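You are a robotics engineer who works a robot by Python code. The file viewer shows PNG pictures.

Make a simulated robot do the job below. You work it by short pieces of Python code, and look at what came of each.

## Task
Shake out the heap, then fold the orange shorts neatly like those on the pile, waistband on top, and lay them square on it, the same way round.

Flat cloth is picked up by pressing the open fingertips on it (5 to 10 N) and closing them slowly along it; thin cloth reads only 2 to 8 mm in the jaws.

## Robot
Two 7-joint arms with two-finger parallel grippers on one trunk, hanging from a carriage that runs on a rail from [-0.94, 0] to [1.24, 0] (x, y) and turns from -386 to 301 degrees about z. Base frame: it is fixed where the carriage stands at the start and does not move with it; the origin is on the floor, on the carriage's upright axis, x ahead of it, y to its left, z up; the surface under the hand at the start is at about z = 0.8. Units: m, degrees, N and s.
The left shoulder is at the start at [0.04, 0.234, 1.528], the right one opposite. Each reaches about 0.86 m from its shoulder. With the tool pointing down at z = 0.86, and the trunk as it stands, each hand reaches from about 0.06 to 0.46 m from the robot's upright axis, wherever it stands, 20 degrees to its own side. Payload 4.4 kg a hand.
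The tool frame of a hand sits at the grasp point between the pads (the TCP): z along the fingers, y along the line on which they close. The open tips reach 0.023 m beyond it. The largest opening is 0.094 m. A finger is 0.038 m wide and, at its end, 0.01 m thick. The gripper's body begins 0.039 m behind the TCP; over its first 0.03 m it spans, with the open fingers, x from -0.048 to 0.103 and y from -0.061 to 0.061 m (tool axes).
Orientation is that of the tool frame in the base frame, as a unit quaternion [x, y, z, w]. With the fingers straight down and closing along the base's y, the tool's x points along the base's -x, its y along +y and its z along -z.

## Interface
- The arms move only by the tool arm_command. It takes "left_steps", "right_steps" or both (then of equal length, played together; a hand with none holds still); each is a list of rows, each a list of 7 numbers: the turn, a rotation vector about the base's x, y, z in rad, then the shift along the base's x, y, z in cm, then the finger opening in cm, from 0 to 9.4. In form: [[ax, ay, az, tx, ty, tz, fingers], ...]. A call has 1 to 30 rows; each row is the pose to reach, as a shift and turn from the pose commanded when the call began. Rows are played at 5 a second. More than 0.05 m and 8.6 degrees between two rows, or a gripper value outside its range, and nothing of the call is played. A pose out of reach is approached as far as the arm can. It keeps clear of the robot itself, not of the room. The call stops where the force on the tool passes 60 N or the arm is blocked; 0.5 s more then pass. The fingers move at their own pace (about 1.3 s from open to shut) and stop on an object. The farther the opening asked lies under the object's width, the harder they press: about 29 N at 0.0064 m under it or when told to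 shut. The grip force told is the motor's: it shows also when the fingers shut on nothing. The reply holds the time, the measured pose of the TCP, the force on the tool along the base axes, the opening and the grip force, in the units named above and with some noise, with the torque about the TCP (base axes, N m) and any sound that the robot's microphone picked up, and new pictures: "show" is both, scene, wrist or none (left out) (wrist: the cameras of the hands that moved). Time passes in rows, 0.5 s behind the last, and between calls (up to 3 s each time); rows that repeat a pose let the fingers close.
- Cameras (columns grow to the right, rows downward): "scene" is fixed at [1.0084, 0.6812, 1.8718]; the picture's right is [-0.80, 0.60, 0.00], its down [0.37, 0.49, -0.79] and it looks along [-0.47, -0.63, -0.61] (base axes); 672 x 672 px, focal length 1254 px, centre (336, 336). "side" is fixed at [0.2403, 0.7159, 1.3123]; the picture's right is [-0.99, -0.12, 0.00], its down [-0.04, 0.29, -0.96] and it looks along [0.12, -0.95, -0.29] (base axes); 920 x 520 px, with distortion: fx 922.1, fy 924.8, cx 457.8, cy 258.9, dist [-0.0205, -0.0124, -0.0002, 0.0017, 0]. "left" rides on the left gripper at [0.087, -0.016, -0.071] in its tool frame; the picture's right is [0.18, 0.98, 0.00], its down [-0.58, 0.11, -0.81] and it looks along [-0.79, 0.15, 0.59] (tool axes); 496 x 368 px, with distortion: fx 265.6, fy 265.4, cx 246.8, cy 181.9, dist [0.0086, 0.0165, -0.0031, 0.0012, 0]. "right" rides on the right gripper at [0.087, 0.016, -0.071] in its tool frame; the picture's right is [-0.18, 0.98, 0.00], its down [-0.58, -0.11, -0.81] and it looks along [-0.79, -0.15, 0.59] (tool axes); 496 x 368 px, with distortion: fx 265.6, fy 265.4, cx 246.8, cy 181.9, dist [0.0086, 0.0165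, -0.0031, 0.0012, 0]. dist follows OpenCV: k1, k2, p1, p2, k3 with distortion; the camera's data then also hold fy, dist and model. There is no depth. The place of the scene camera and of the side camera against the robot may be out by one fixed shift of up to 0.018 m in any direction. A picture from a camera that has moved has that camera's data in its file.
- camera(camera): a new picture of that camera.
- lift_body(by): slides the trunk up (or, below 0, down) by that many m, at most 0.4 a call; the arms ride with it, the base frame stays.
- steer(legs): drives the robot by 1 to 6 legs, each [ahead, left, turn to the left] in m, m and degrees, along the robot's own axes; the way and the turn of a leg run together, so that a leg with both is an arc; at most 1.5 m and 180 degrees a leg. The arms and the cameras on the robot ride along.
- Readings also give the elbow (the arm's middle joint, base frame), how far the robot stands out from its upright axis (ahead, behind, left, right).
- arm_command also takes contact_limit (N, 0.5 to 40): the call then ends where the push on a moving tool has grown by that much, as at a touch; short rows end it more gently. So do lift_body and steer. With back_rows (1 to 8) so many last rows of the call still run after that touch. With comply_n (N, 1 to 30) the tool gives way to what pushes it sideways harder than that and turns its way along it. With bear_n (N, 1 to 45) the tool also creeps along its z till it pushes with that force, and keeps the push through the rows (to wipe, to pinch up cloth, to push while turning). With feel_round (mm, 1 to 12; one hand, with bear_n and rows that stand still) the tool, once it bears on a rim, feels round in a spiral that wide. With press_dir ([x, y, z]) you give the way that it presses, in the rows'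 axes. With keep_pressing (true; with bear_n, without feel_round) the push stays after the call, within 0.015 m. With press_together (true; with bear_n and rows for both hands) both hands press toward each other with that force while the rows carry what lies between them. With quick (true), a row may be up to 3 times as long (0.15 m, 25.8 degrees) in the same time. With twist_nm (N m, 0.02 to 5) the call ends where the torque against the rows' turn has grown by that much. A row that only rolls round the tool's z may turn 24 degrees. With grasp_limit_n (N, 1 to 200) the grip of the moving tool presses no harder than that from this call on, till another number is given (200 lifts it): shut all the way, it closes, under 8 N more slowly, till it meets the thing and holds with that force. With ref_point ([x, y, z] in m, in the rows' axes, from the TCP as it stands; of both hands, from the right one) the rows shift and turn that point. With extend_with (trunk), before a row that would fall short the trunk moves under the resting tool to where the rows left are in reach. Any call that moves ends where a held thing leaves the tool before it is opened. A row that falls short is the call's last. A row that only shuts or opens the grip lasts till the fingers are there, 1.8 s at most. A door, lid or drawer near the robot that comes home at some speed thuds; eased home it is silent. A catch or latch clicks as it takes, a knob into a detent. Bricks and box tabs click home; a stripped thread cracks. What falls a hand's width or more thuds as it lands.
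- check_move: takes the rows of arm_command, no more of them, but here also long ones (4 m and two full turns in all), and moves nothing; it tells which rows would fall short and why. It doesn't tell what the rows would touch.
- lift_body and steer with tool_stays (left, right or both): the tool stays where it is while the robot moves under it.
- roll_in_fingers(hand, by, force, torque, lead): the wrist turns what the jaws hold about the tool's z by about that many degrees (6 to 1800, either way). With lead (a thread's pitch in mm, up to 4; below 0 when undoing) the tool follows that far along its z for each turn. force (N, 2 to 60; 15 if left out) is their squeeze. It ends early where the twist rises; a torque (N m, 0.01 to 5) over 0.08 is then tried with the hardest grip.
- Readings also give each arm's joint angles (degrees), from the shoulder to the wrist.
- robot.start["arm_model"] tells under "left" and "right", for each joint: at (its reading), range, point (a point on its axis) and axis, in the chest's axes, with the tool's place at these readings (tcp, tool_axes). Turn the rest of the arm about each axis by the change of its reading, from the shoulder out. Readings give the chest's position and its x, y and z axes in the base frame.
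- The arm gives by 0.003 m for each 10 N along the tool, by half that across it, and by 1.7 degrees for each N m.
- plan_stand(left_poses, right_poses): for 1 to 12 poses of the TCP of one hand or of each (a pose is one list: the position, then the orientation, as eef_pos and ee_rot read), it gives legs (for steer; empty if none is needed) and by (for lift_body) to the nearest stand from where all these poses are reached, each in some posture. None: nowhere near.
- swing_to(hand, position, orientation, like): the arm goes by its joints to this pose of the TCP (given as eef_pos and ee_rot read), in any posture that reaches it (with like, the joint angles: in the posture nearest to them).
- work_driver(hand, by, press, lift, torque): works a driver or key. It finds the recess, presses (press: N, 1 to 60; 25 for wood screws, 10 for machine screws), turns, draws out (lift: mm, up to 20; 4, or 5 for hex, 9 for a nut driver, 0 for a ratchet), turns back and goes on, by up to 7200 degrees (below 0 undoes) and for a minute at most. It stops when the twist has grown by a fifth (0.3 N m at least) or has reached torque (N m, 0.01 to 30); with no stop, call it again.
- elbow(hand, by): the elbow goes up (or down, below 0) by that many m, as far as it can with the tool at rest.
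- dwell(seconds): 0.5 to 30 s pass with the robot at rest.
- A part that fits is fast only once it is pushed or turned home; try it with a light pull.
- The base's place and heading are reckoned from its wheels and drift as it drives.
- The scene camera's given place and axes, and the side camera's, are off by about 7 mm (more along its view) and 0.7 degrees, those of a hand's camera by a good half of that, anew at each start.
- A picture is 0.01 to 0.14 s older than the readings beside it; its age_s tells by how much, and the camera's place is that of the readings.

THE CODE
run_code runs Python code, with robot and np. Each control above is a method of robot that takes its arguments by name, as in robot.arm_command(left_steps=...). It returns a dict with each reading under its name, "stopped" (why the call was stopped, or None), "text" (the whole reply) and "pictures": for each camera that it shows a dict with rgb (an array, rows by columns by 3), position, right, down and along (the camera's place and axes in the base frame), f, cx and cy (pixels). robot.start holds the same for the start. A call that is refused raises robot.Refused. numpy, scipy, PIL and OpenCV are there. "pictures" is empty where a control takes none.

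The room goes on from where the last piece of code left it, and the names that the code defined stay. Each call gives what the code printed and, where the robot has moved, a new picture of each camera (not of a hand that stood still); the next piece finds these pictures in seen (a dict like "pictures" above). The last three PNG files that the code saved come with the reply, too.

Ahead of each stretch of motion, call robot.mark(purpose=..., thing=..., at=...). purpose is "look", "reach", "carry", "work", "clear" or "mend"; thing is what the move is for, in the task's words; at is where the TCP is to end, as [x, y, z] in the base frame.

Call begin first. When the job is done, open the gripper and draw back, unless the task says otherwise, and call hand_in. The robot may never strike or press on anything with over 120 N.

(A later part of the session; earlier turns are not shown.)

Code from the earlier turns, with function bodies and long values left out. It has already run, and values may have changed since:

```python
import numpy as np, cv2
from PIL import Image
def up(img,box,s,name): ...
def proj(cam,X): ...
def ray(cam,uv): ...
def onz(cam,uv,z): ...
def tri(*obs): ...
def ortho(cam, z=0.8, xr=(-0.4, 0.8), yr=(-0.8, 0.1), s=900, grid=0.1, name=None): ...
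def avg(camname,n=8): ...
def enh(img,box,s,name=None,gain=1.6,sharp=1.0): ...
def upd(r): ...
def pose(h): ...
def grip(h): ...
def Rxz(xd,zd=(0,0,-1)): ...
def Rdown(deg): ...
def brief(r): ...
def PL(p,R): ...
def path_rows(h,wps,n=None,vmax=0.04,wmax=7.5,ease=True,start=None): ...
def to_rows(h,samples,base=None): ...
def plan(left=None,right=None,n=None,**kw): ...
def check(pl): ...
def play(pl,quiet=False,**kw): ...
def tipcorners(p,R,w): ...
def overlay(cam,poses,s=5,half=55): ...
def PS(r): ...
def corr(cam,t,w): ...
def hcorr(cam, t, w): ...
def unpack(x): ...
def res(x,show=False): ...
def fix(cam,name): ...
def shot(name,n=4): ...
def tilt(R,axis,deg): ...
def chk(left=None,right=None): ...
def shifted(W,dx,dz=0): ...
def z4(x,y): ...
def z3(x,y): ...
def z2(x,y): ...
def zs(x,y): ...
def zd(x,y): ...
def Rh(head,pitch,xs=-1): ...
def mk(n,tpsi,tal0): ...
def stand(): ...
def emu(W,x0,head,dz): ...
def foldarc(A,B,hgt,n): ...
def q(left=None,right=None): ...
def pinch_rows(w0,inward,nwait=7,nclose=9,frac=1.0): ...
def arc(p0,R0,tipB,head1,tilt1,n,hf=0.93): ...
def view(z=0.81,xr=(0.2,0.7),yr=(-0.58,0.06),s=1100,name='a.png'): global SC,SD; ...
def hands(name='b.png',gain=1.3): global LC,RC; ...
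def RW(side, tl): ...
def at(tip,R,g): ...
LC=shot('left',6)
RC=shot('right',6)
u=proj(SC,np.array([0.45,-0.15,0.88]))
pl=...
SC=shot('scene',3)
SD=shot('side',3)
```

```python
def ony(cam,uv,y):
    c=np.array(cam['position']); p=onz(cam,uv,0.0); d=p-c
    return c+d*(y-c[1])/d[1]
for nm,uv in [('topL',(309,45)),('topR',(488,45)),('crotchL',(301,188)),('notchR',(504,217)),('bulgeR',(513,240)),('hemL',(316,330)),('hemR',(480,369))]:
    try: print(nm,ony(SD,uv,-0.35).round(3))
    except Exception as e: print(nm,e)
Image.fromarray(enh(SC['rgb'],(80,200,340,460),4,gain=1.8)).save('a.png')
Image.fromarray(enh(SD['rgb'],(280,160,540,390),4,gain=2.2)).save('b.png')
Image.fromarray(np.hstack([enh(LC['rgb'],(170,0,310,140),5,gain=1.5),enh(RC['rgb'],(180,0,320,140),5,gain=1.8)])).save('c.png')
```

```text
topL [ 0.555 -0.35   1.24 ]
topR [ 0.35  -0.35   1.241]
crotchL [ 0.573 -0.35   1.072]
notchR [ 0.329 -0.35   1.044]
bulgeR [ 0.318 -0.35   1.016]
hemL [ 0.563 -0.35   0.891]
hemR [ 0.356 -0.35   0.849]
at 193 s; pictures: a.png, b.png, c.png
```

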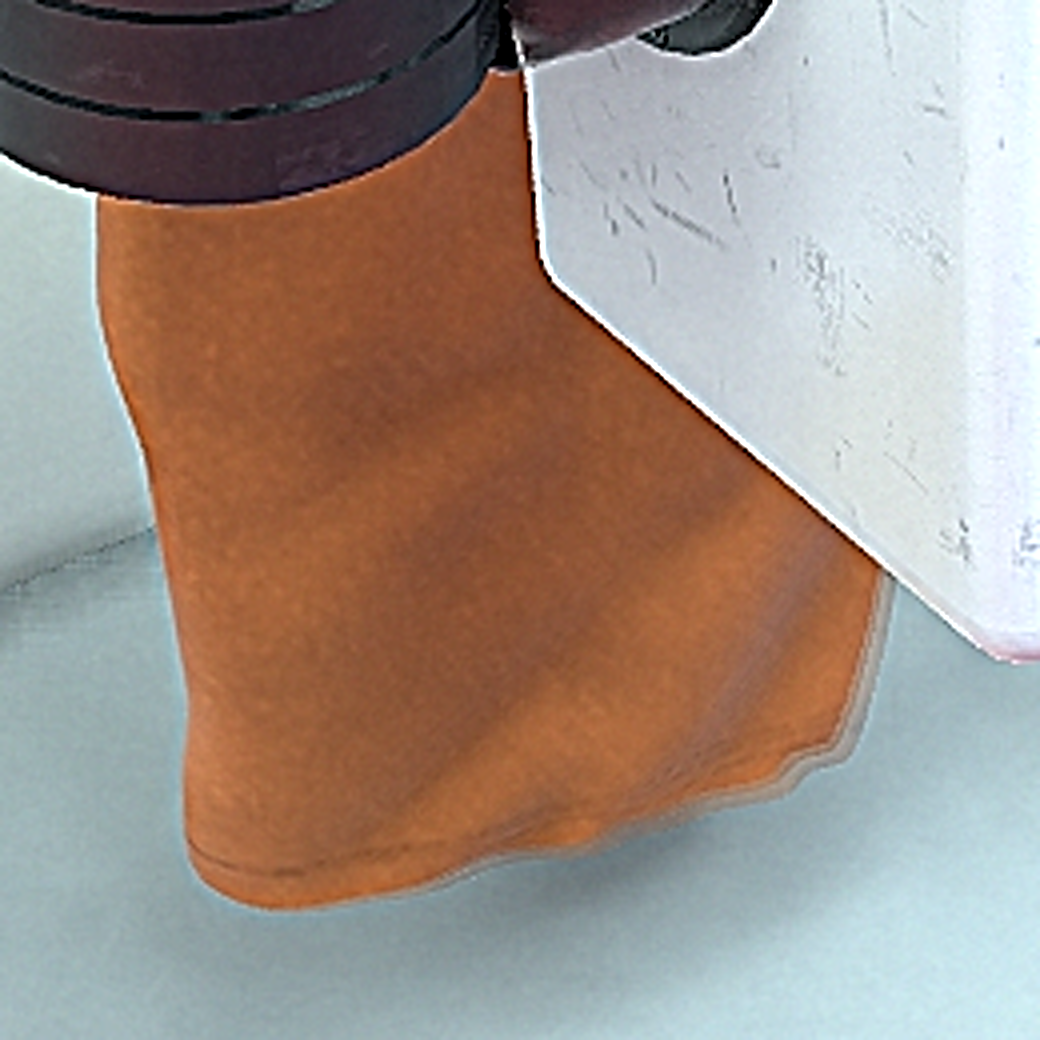

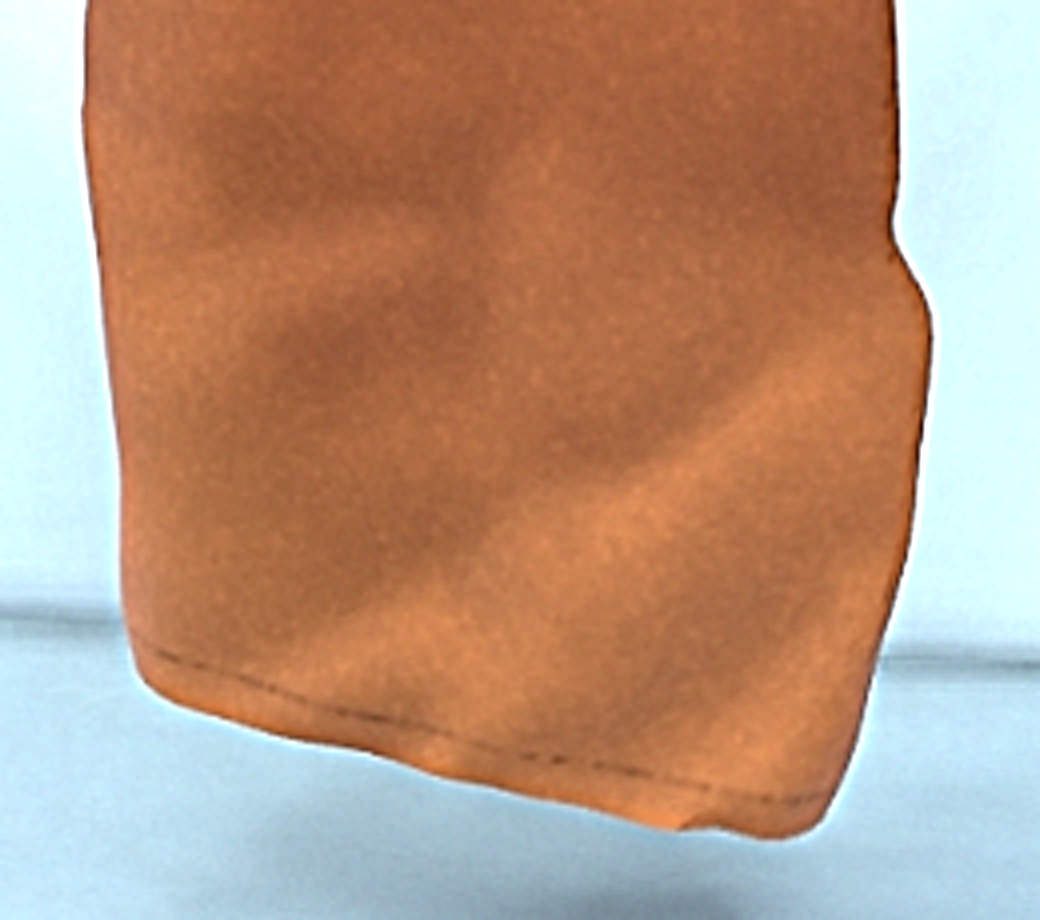

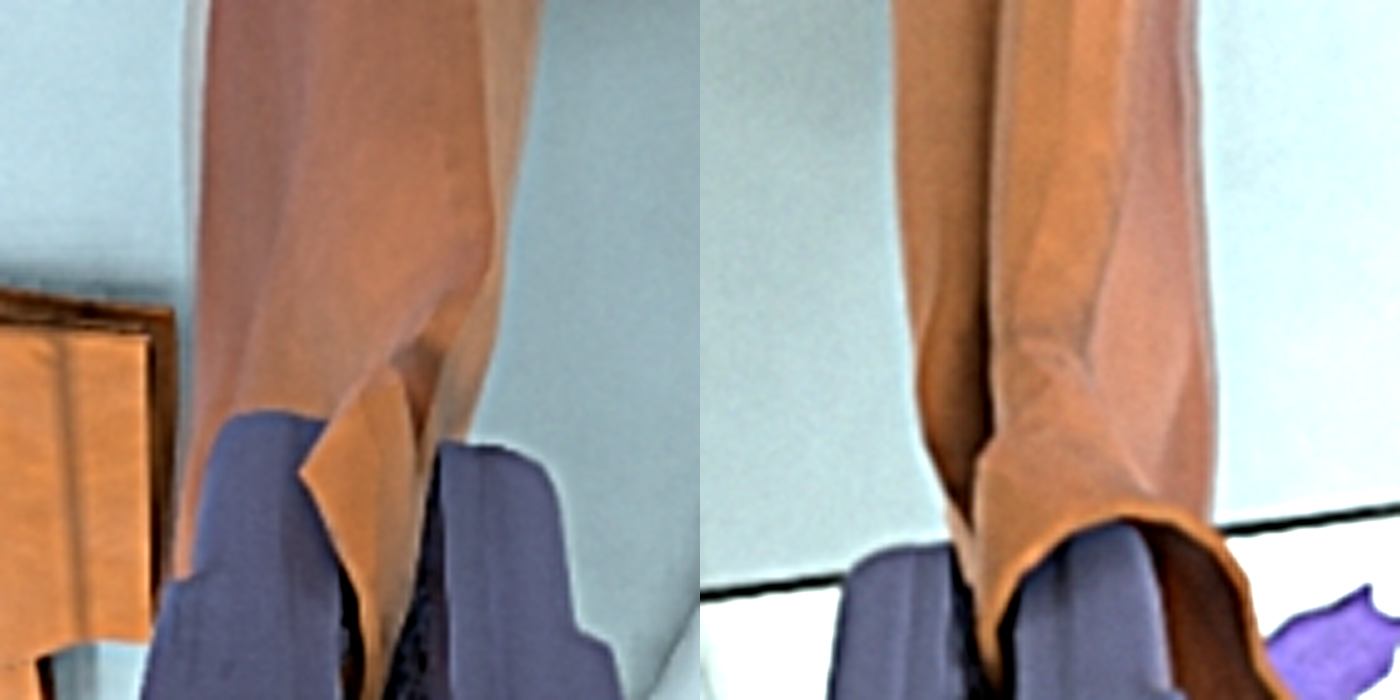

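```python
am=robot.start['arm_model']['left']
print(type(am), am.keys() if hasattr(am,'keys') else None)
try:
    js=am['joints']
    for j in js: print(j)
    print(am['tcp'],am['tool_axes'])
except Exception as e: print(am)
def RL_(tl,yaw=2): return tilt(Rdown(yaw),(1,0,0),-tl)
def RR_(tl,yaw=2): return tilt(Rdown(180+yaw),(1,0,0),-tl)
xl,xr_=0.5245,0.391
W=[(-0.365,1.32,0,0.010),(-0.33,1.285,-4,0.012),(-0.2,1.19,-20,0.012),(-0.03,1.05,-34,0.012)]
def mk(W,dx=0):
    return dict(left=[((xl+dx,y,z),RL_(t),0) for y,z,t,d in W],right=[((xr_+dx,y,z+d),RR_(t),0) for y,z,t,d in W])
pl=plan(**mk(W),vmax=0.025); print(len(pl['left'])); _=check(pl)
W2=W+[(-0.12,1.05,-38,0.012),(-0.3,0.92,-45,0.006),(-0.40,0.84,-45,0.0)]
pl2=plan(**mk(W2),vmax=0.025); _=check(pl2)
```

```text
<class 'dict'> dict_keys(['at', 'range', 'point', 'axis', 'slides', 'tcp', 'tool_axes'])
{'at': [56.13, 4.24, -81.38, 78.12, 55.85, -88.13, 71.87], 'range': [[-66.0, 170.0], [-23.0, 147.0], [-147.0, 147.0], [2.0, 144.0], [-164.0, 164.0], [-115.0, 115.0], [-172.0, 172.0]], 'point': [[0.04, 0.1614, 0.0], [0.04, 0.2343, 0.0], [0.133, 0.2427, -0.0624], [0.3546, 0.2312, -0.2055], [0.4115, 0.1409, -0.2264], [0.4805, -0.0693, -0.2336], [0.4805, -0.0693, -0.2886]], 'axis': [[0.0, -1.0, 0.0], [0.5573, 0.0, 0.8303], [-0.828, -0.074, 0.5558], [-0.5418, -0.1495, -0.8271], [-0.3116, 0.9496, 0.0325], [-0.9501, -0.3118, -0.0001], [-0.0001, 0.0, 1.0]], 'slides': [False, False, False, False, False, False, False], 'tcp': [0.4805, -0.0693, -0.3956], 'tool_axes': [[-1.0, -0.0006, -0.0001], [-0.0006, 1.0, 0.0], [0.0001, 0.0, -1.0]]}
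23
left hand would fall short: row 13, 14, 15, 16, 17, 18, 19 (row 13: joint 4 at its end (1 is at the shoulder); short by 0.01 m and 1.0 degrees; another posture of the arm reaches the last pose; with extend_with the robot looks for a place from which the rows are in reach)
left hand would fall short: row 10, 11, 12, 13, 14, 15 (row 10: joint 4 at its end (1 is at the shoulder); short by 0.022 m and 1.0 degrees; another posture of the arm reaches the last pose; with extend_with the robot looks for a place from which the rows are in reach)
right hand would fall short: row 12 (row 12: joint 4 at its end (1 is at the shoulder); short by 0.022 m and 1.0 degrees; another posture of the arm reaches the last pose; with extend_with the robot looks for a place from which the rows are in reach)
at 194 s; pictures: scene, side
```

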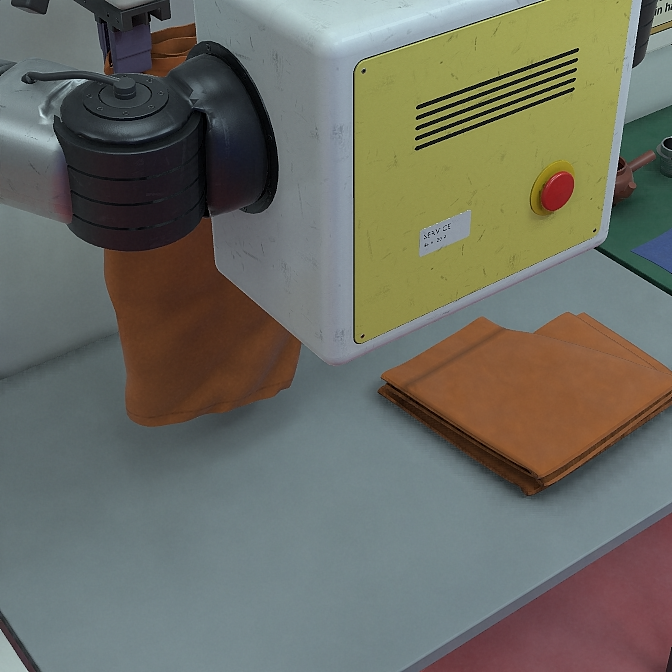

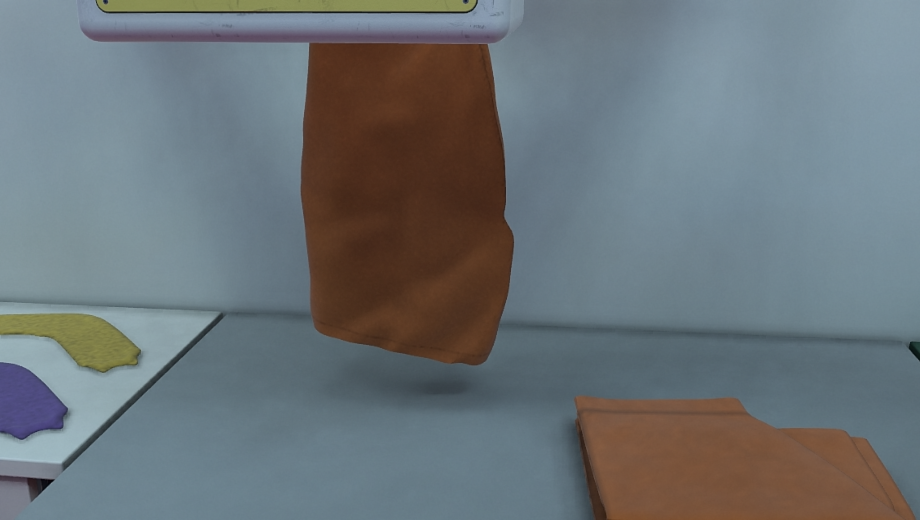

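```python
W=[(-0.365,1.32,-3,0.010),(-0.33,1.283,-14,0.012),(-0.2,1.185,-38,0.012),(-0.02,1.045,-45,0.012)]
pl=plan(**mk(W),vmax=0.025); print(len(pl['left'])); _=check(pl)
W2=W+[(-0.12,1.03,-45,0.012),(-0.3,0.92,-45,0.006),(-0.39,0.84,-45,0.0)]
pl2=plan(**mk(W2),vmax=0.025); _=check(pl2)
SC=shot('scene',3); SD=shot('side',3)
Image.fromarray(enh(SC['rgb'],(80,200,340,460),4,gain=1.8)).save('a.png')
Image.fromarray(enh(SD['rgb'],(280,160,540,390),4,gain=2.2)).save('b.png')
```

```text
24
every row is in reach
every row is in reach
at 194 s; pictures: scene, side, a.png, b.png
```

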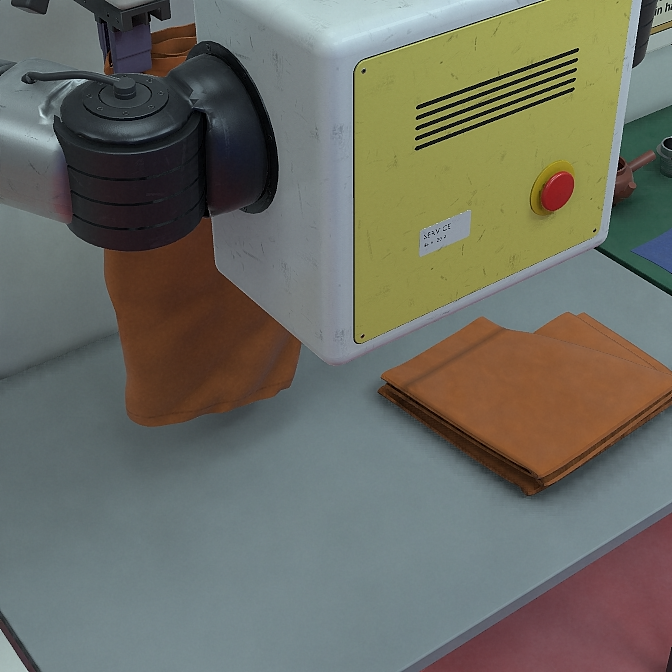

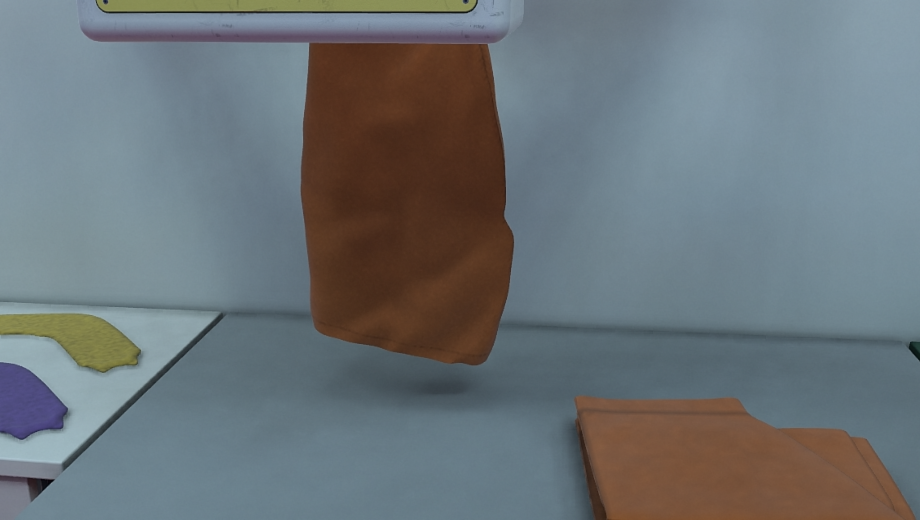

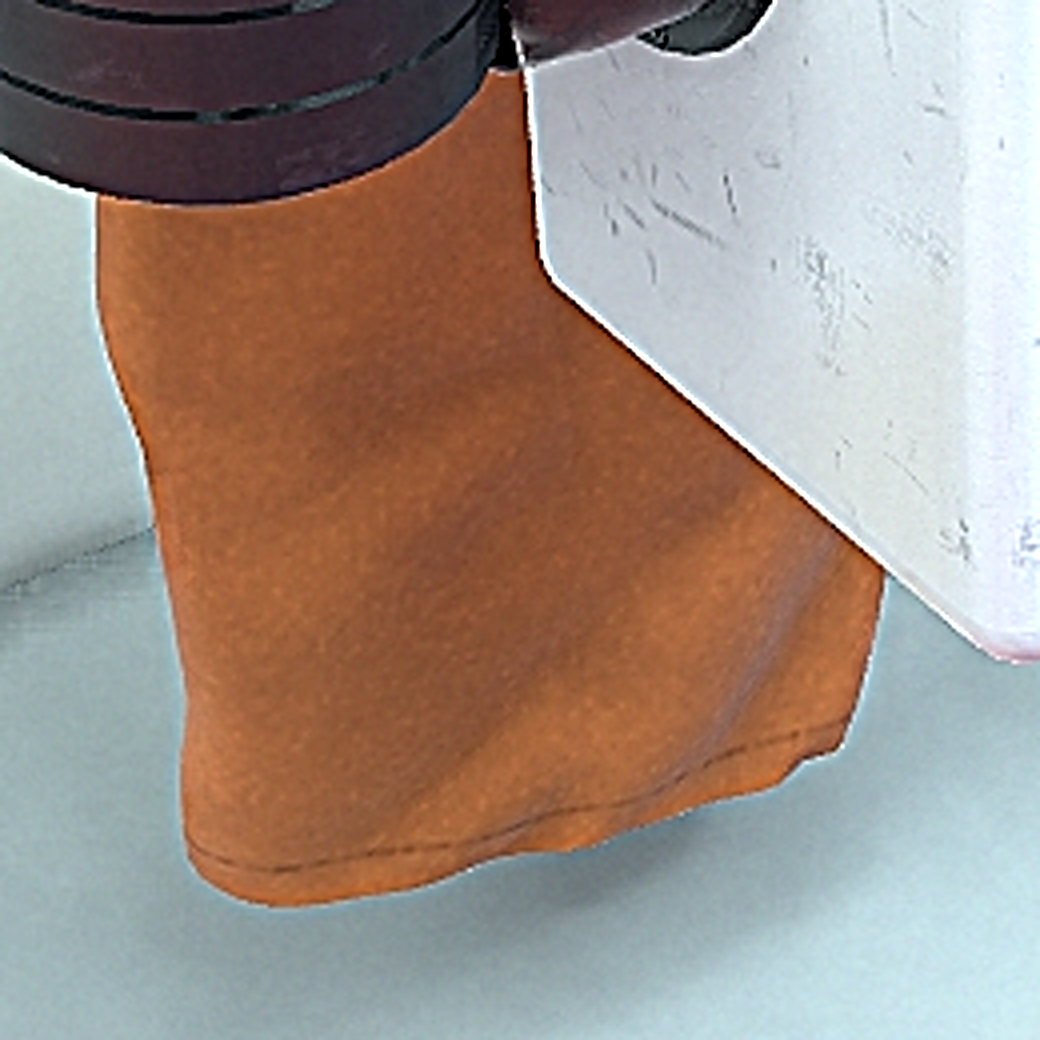

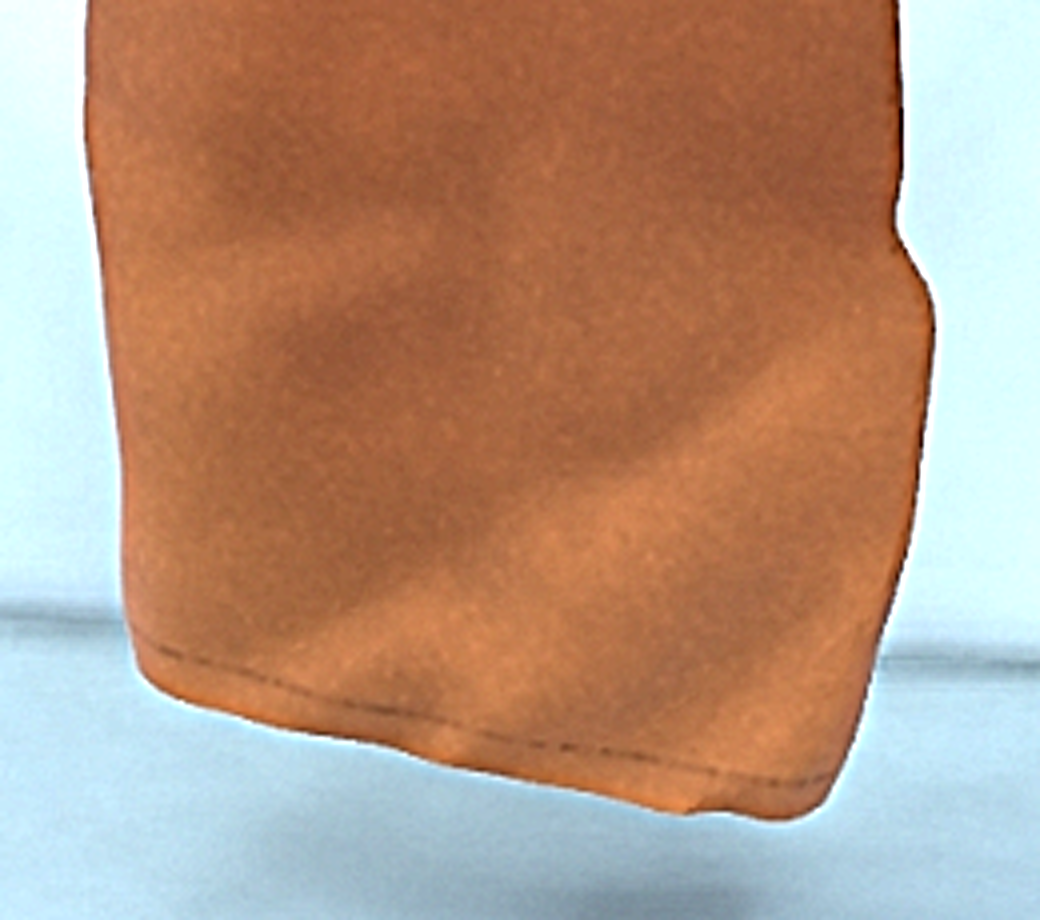

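```python
for a,b in [((277.5,396),(452.5,364)),((222.5,413),(392.5,351)),((290,387),(478,365)),((135,421),(318,331))]:
    print(tri((SC,a),(SD,b)))
```

```text
(array([ 0.387102  , -0.32169709,  0.8661954 ]), array([0.0002, 0.0002]))
(array([ 0.46281282, -0.3278689 ,  0.87545081]), array([0.0018, 0.0018]))
(array([ 0.35837933, -0.33562561,  0.85903494]), array([0.0018, 0.0018]))
(array([ 0.56329918, -0.36286913,  0.88633663]), array([0.0017, 0.0017]))
at 194 s; pictures: none, as the robot has not moved
```

```python
robot.mark(purpose='work',thing='orange shorts',at=[0.5245,-0.02,1.045])
W=[(-0.365,1.325,-3,0.010),(-0.33,1.288,-14,0.012),(-0.2,1.188,-38,0.012),(-0.02,1.045,-45,0.012)]
pl=plan(**mk(W),vmax=0.025)
r=play(pl)
view(0.805,(0.2,0.7),(-0.58,0.06),1100)
LC=shot('left',3); RC=shot('right',3)
Image.fromarray(np.hstack([enh(LC['rgb'],(0,0,496,368),1.8,gain=1.3),enh(RC['rgb'],(0,0,496,368),1.8,gain=1.3)])).save('b.png')
```

```text
time: 199.8
left_eef_pos: [0.5239, -0.0204, 1.0445]
left_ee_rot: [0.924, 0.017, 0.01, -0.382]
left_force: [-2.1, -4.7, 3.0]
left_moment: [-0.15, -0.22, -0.37]
left_grip_width: 0.0061
left_grip_force: 20.8
left_joint angles: [42.0, 26.7, -112.9, 135.4, 70.5, -75.4, 24.2]
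left_elbow: [0.823, -0.264, 1.162]
right_eef_pos: [0.3911, -0.0199, 1.0568]
right_ee_rot: [-0.016, 0.924, 0.383, 0.007]
right_force: [2.2, -0.7, -0.5]
right_moment: [0.15, 0.16, 0.18]
right_grip_width: 0.0041
right_grip_force: 28.6
right_joint angles: [43.8, 22.3, -112.8, 135.3, 72.3, -74.8, 23.5]
right_elbow: [0.097, -0.277, 1.162]
left joints allow a turn about the tool's z of: [210.0, -160.0]
right joints allow a turn about the tool's z of: [160.0, -160.0]
trunk travel left (down, up): [-0.565, 0.205]
robot x, y, heading: [0.4407, 0.0014, -90.4]
stands out: [0.36, 0.09, 0.45, 0.43]
chest position: [0.4472, 0.0004, 1.4284]
chest axes: [[-0.003, -1.0, 0.0001], [1.0, -0.003, 0.0], [0.0, 0.0001, 1.0]]
at 200 s; pictures: scene, right, left, side, a.png, b.png
```

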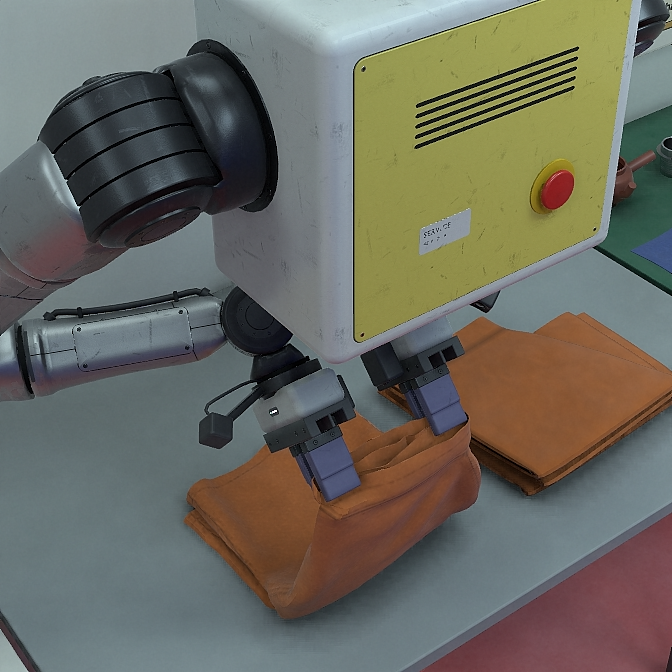

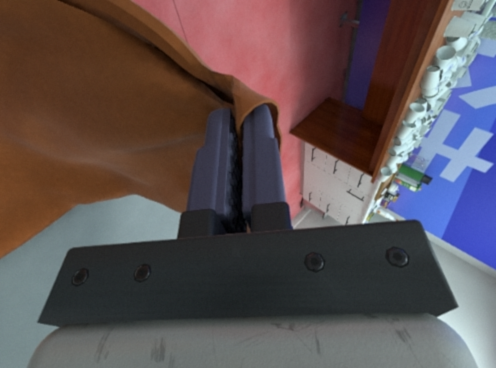

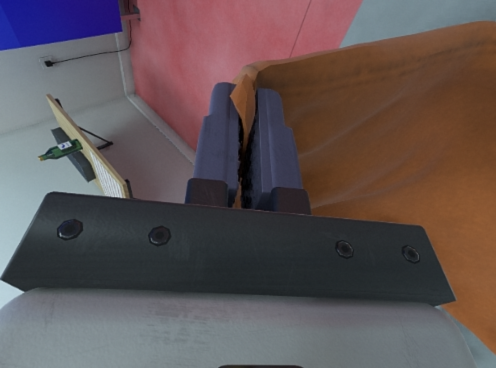

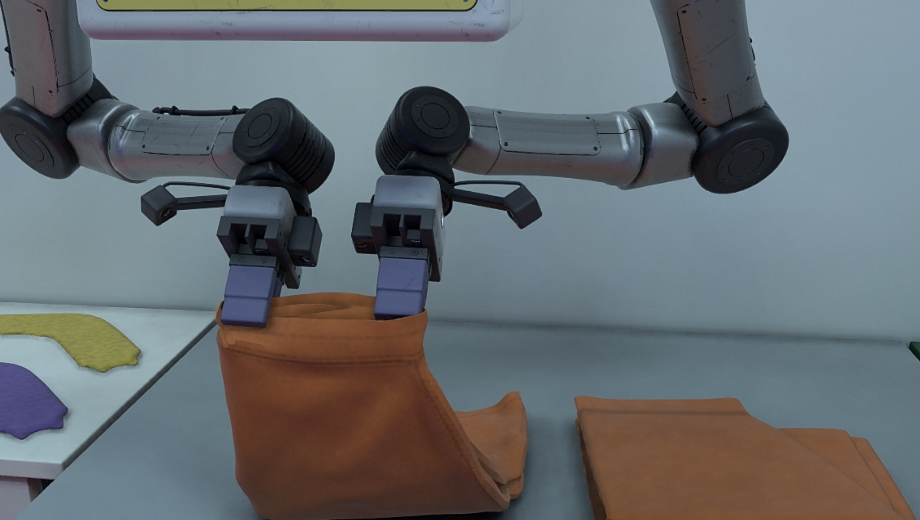

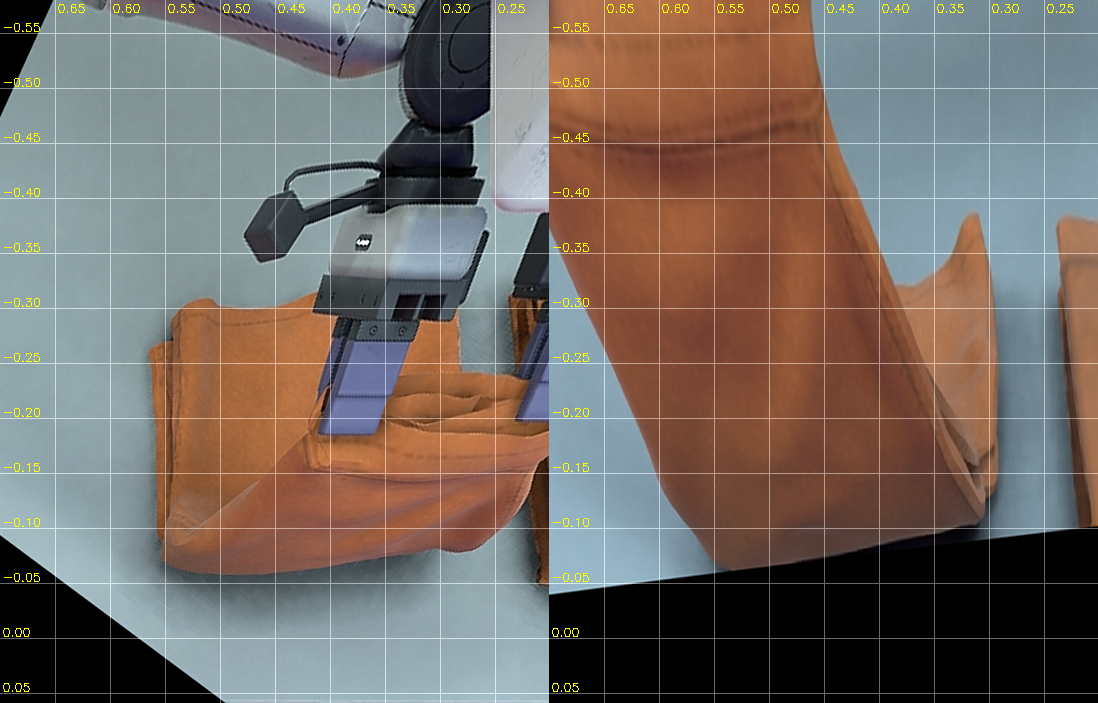

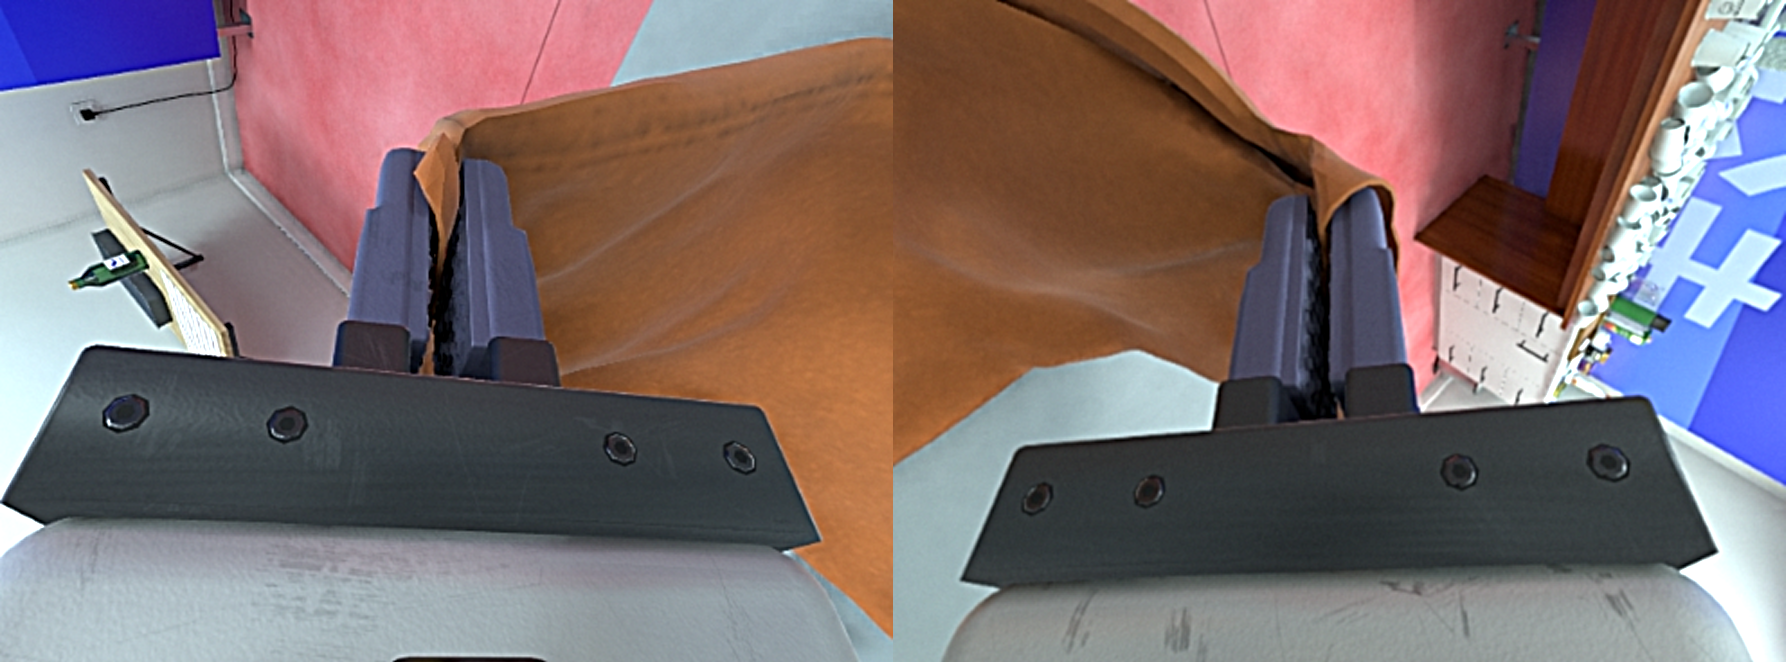

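```python
Image.fromarray(enh(SC['rgb'],(170,390,500,630),4,gain=1.6)).save('a.png')
Image.fromarray(enh(SD['rgb'],(420,370,600,520),6,gain=1.8)).save('b.png')
Image.fromarray(enh(SD['rgb'],(190,260,460,400),5,gain=1.8)).save('c.png')
```

```text
at 200 s; pictures: a.png, b.png, c.png
```

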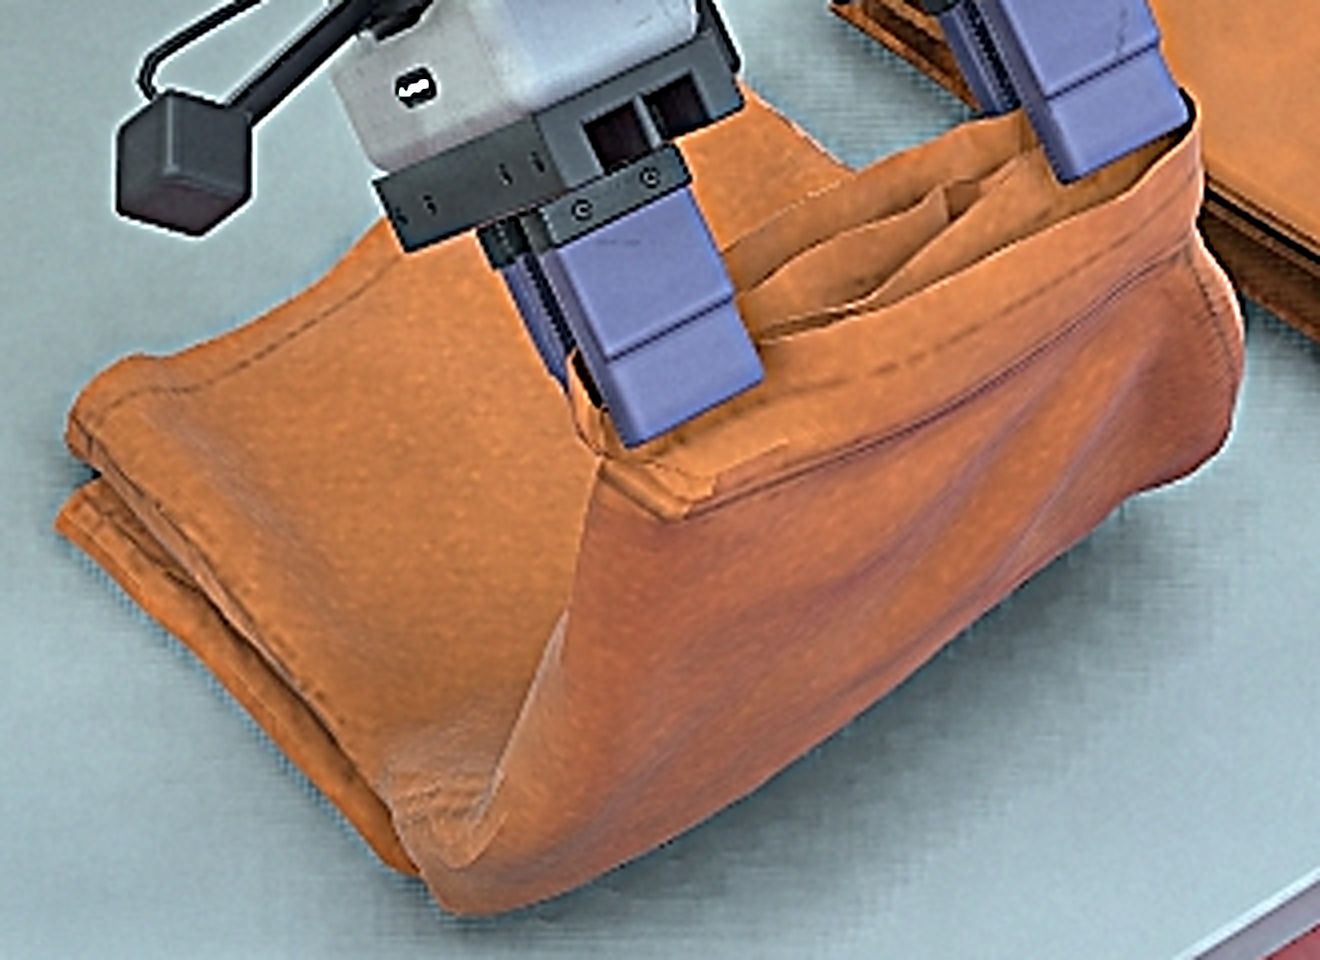

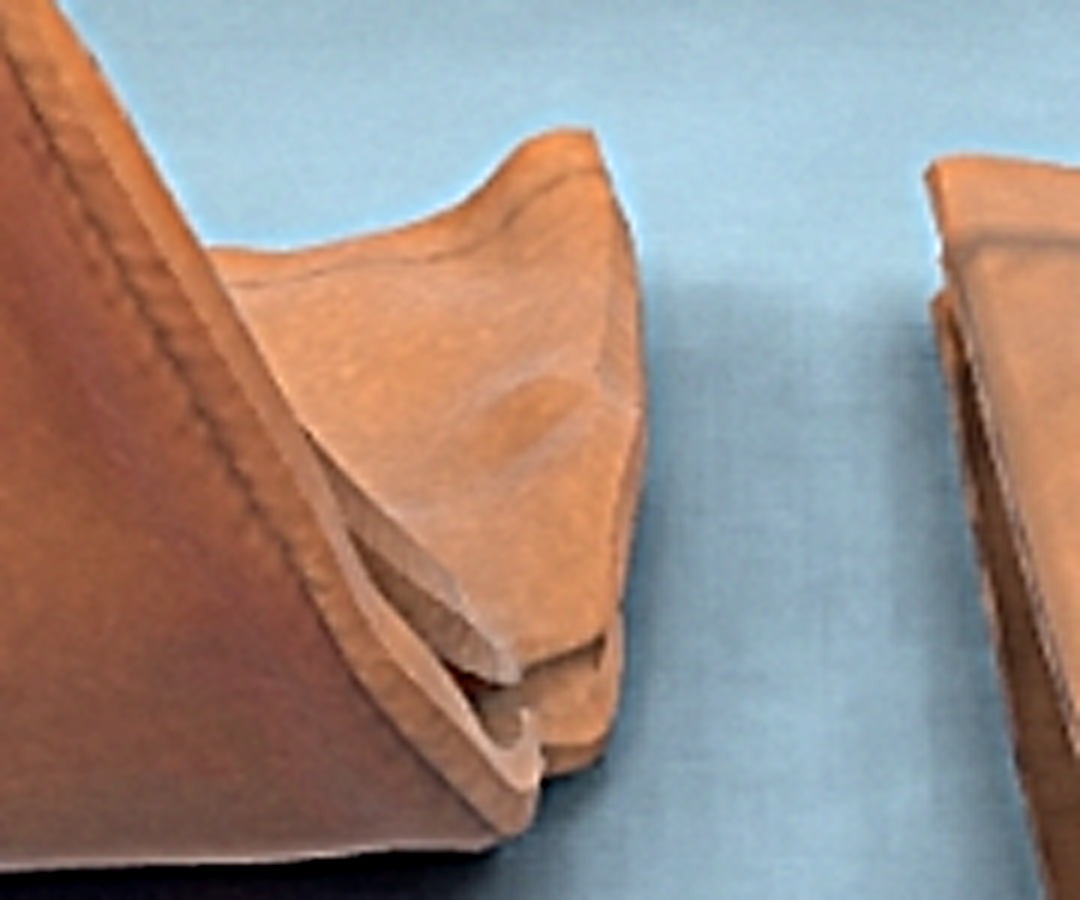

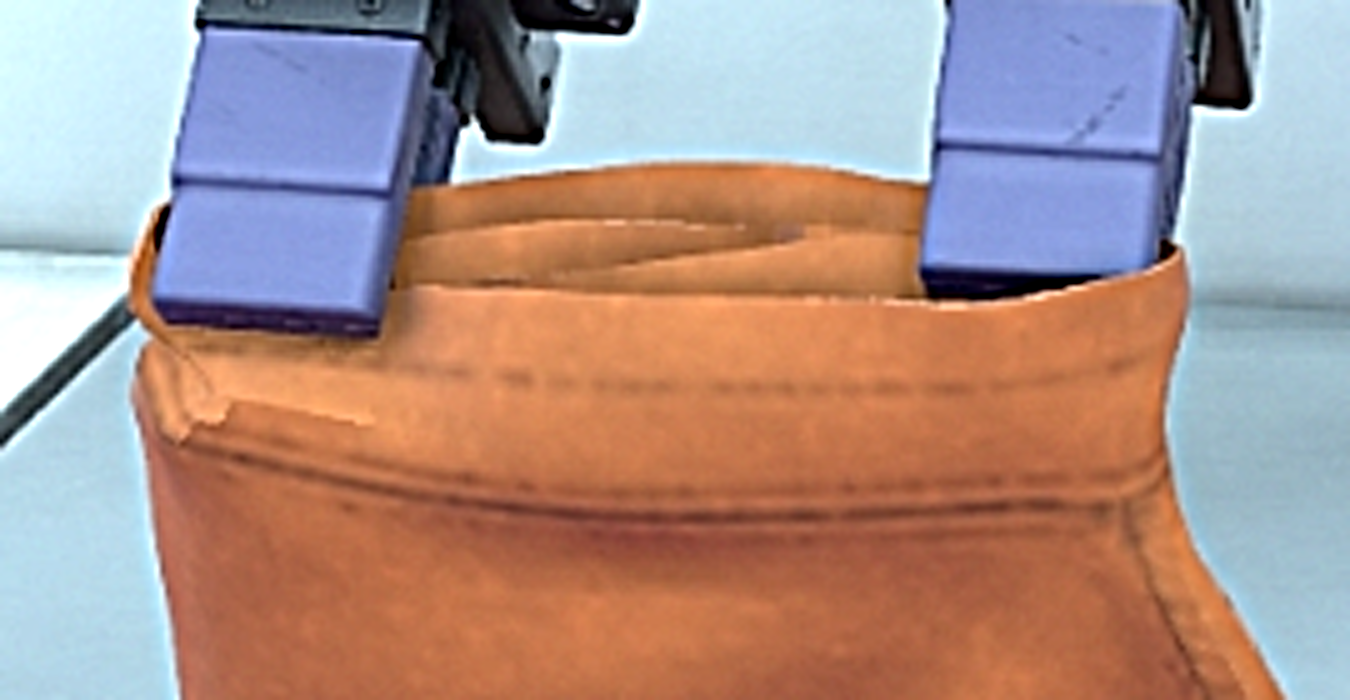

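```python
robot.mark(purpose='work',thing='orange shorts',at=[0.538,-0.352,0.834])
def mk2(W,yaw=2):
    L=[];R=[]
    for y,z,t,dx,dy,dz in W:
        L.append(at((xl+dx,y,z),RL_(t,yaw),0)); R.append(at((xr_+dx+0.001,y+dy,z+dz),RR_(t,yaw),0))
    return dict(left=L,right=R)
W=[(-0.085,1.035,-45,0.003,-0.002,0.012),(-0.17,1.0,-45,0.007,-0.007,0.010),(-0.25,0.927,-45,0.011,-0.011,0.006),(-0.305,0.862,-45,0.013,-0.014,0.002)]
pl=plan(**mk2(W),vmax=0.025); _=check(pl)
r=play(pl)
view(0.815,(0.2,0.7),(-0.58,0.06),1100)
Image.fromarray(enh(SC['rgb'],(130,360,460,630),4,gain=1.6)).save('b.png')
```

```text
every row is in reach
time: 204.2
left_eef_pos: [0.5375, -0.3205, 0.8791]
left_ee_rot: [0.923, 0.015, 0.007, -0.385]
left_force: [-0.2, -3.3, 1.2]
left_moment: [0.13, 0.05, -0.16]
left_grip_width: 0.0061
left_grip_force: 21.0
left_joint angles: [49.2, 18.7, -102.4, 71.4, 97.7, -81.0, -36.3]
left_elbow: [0.771, -0.312, 1.185]
right_eef_pos: [0.4043, -0.3359, 0.8804]
right_ee_rot: [-0.017, 0.922, 0.386, 0.01]
right_force: [2.1, 1.9, 0.9]
right_moment: [0.04, 0.39, 0.07]
right_grip_width: 0.0041
right_grip_force: 28.6
right_joint angles: [49.3, 11.1, -101.2, 63.6, 98.8, -82.8, -40.9]
right_elbow: [0.17, -0.318, 1.18]
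left joints allow a turn about the tool's z of: [130.0, -210.0]
right joints allow a turn about the tool's z of: [150.0, -130.0]
trunk travel left (down, up): [-0.565, 0.205]
robot x, y, heading: [0.4407, 0.0014, -90.4]
stands out: [0.52, 0.09, 0.4, 0.35]
chest position: [0.4471, 0.0006, 1.428]
chest axes: [[-0.003, -1.0, -0.0002], [1.0, -0.003, 0.0], [0.0, -0.0002, 1.0]]
at 205 s; pictures: scene, right, left, side, a.png, b.png
```

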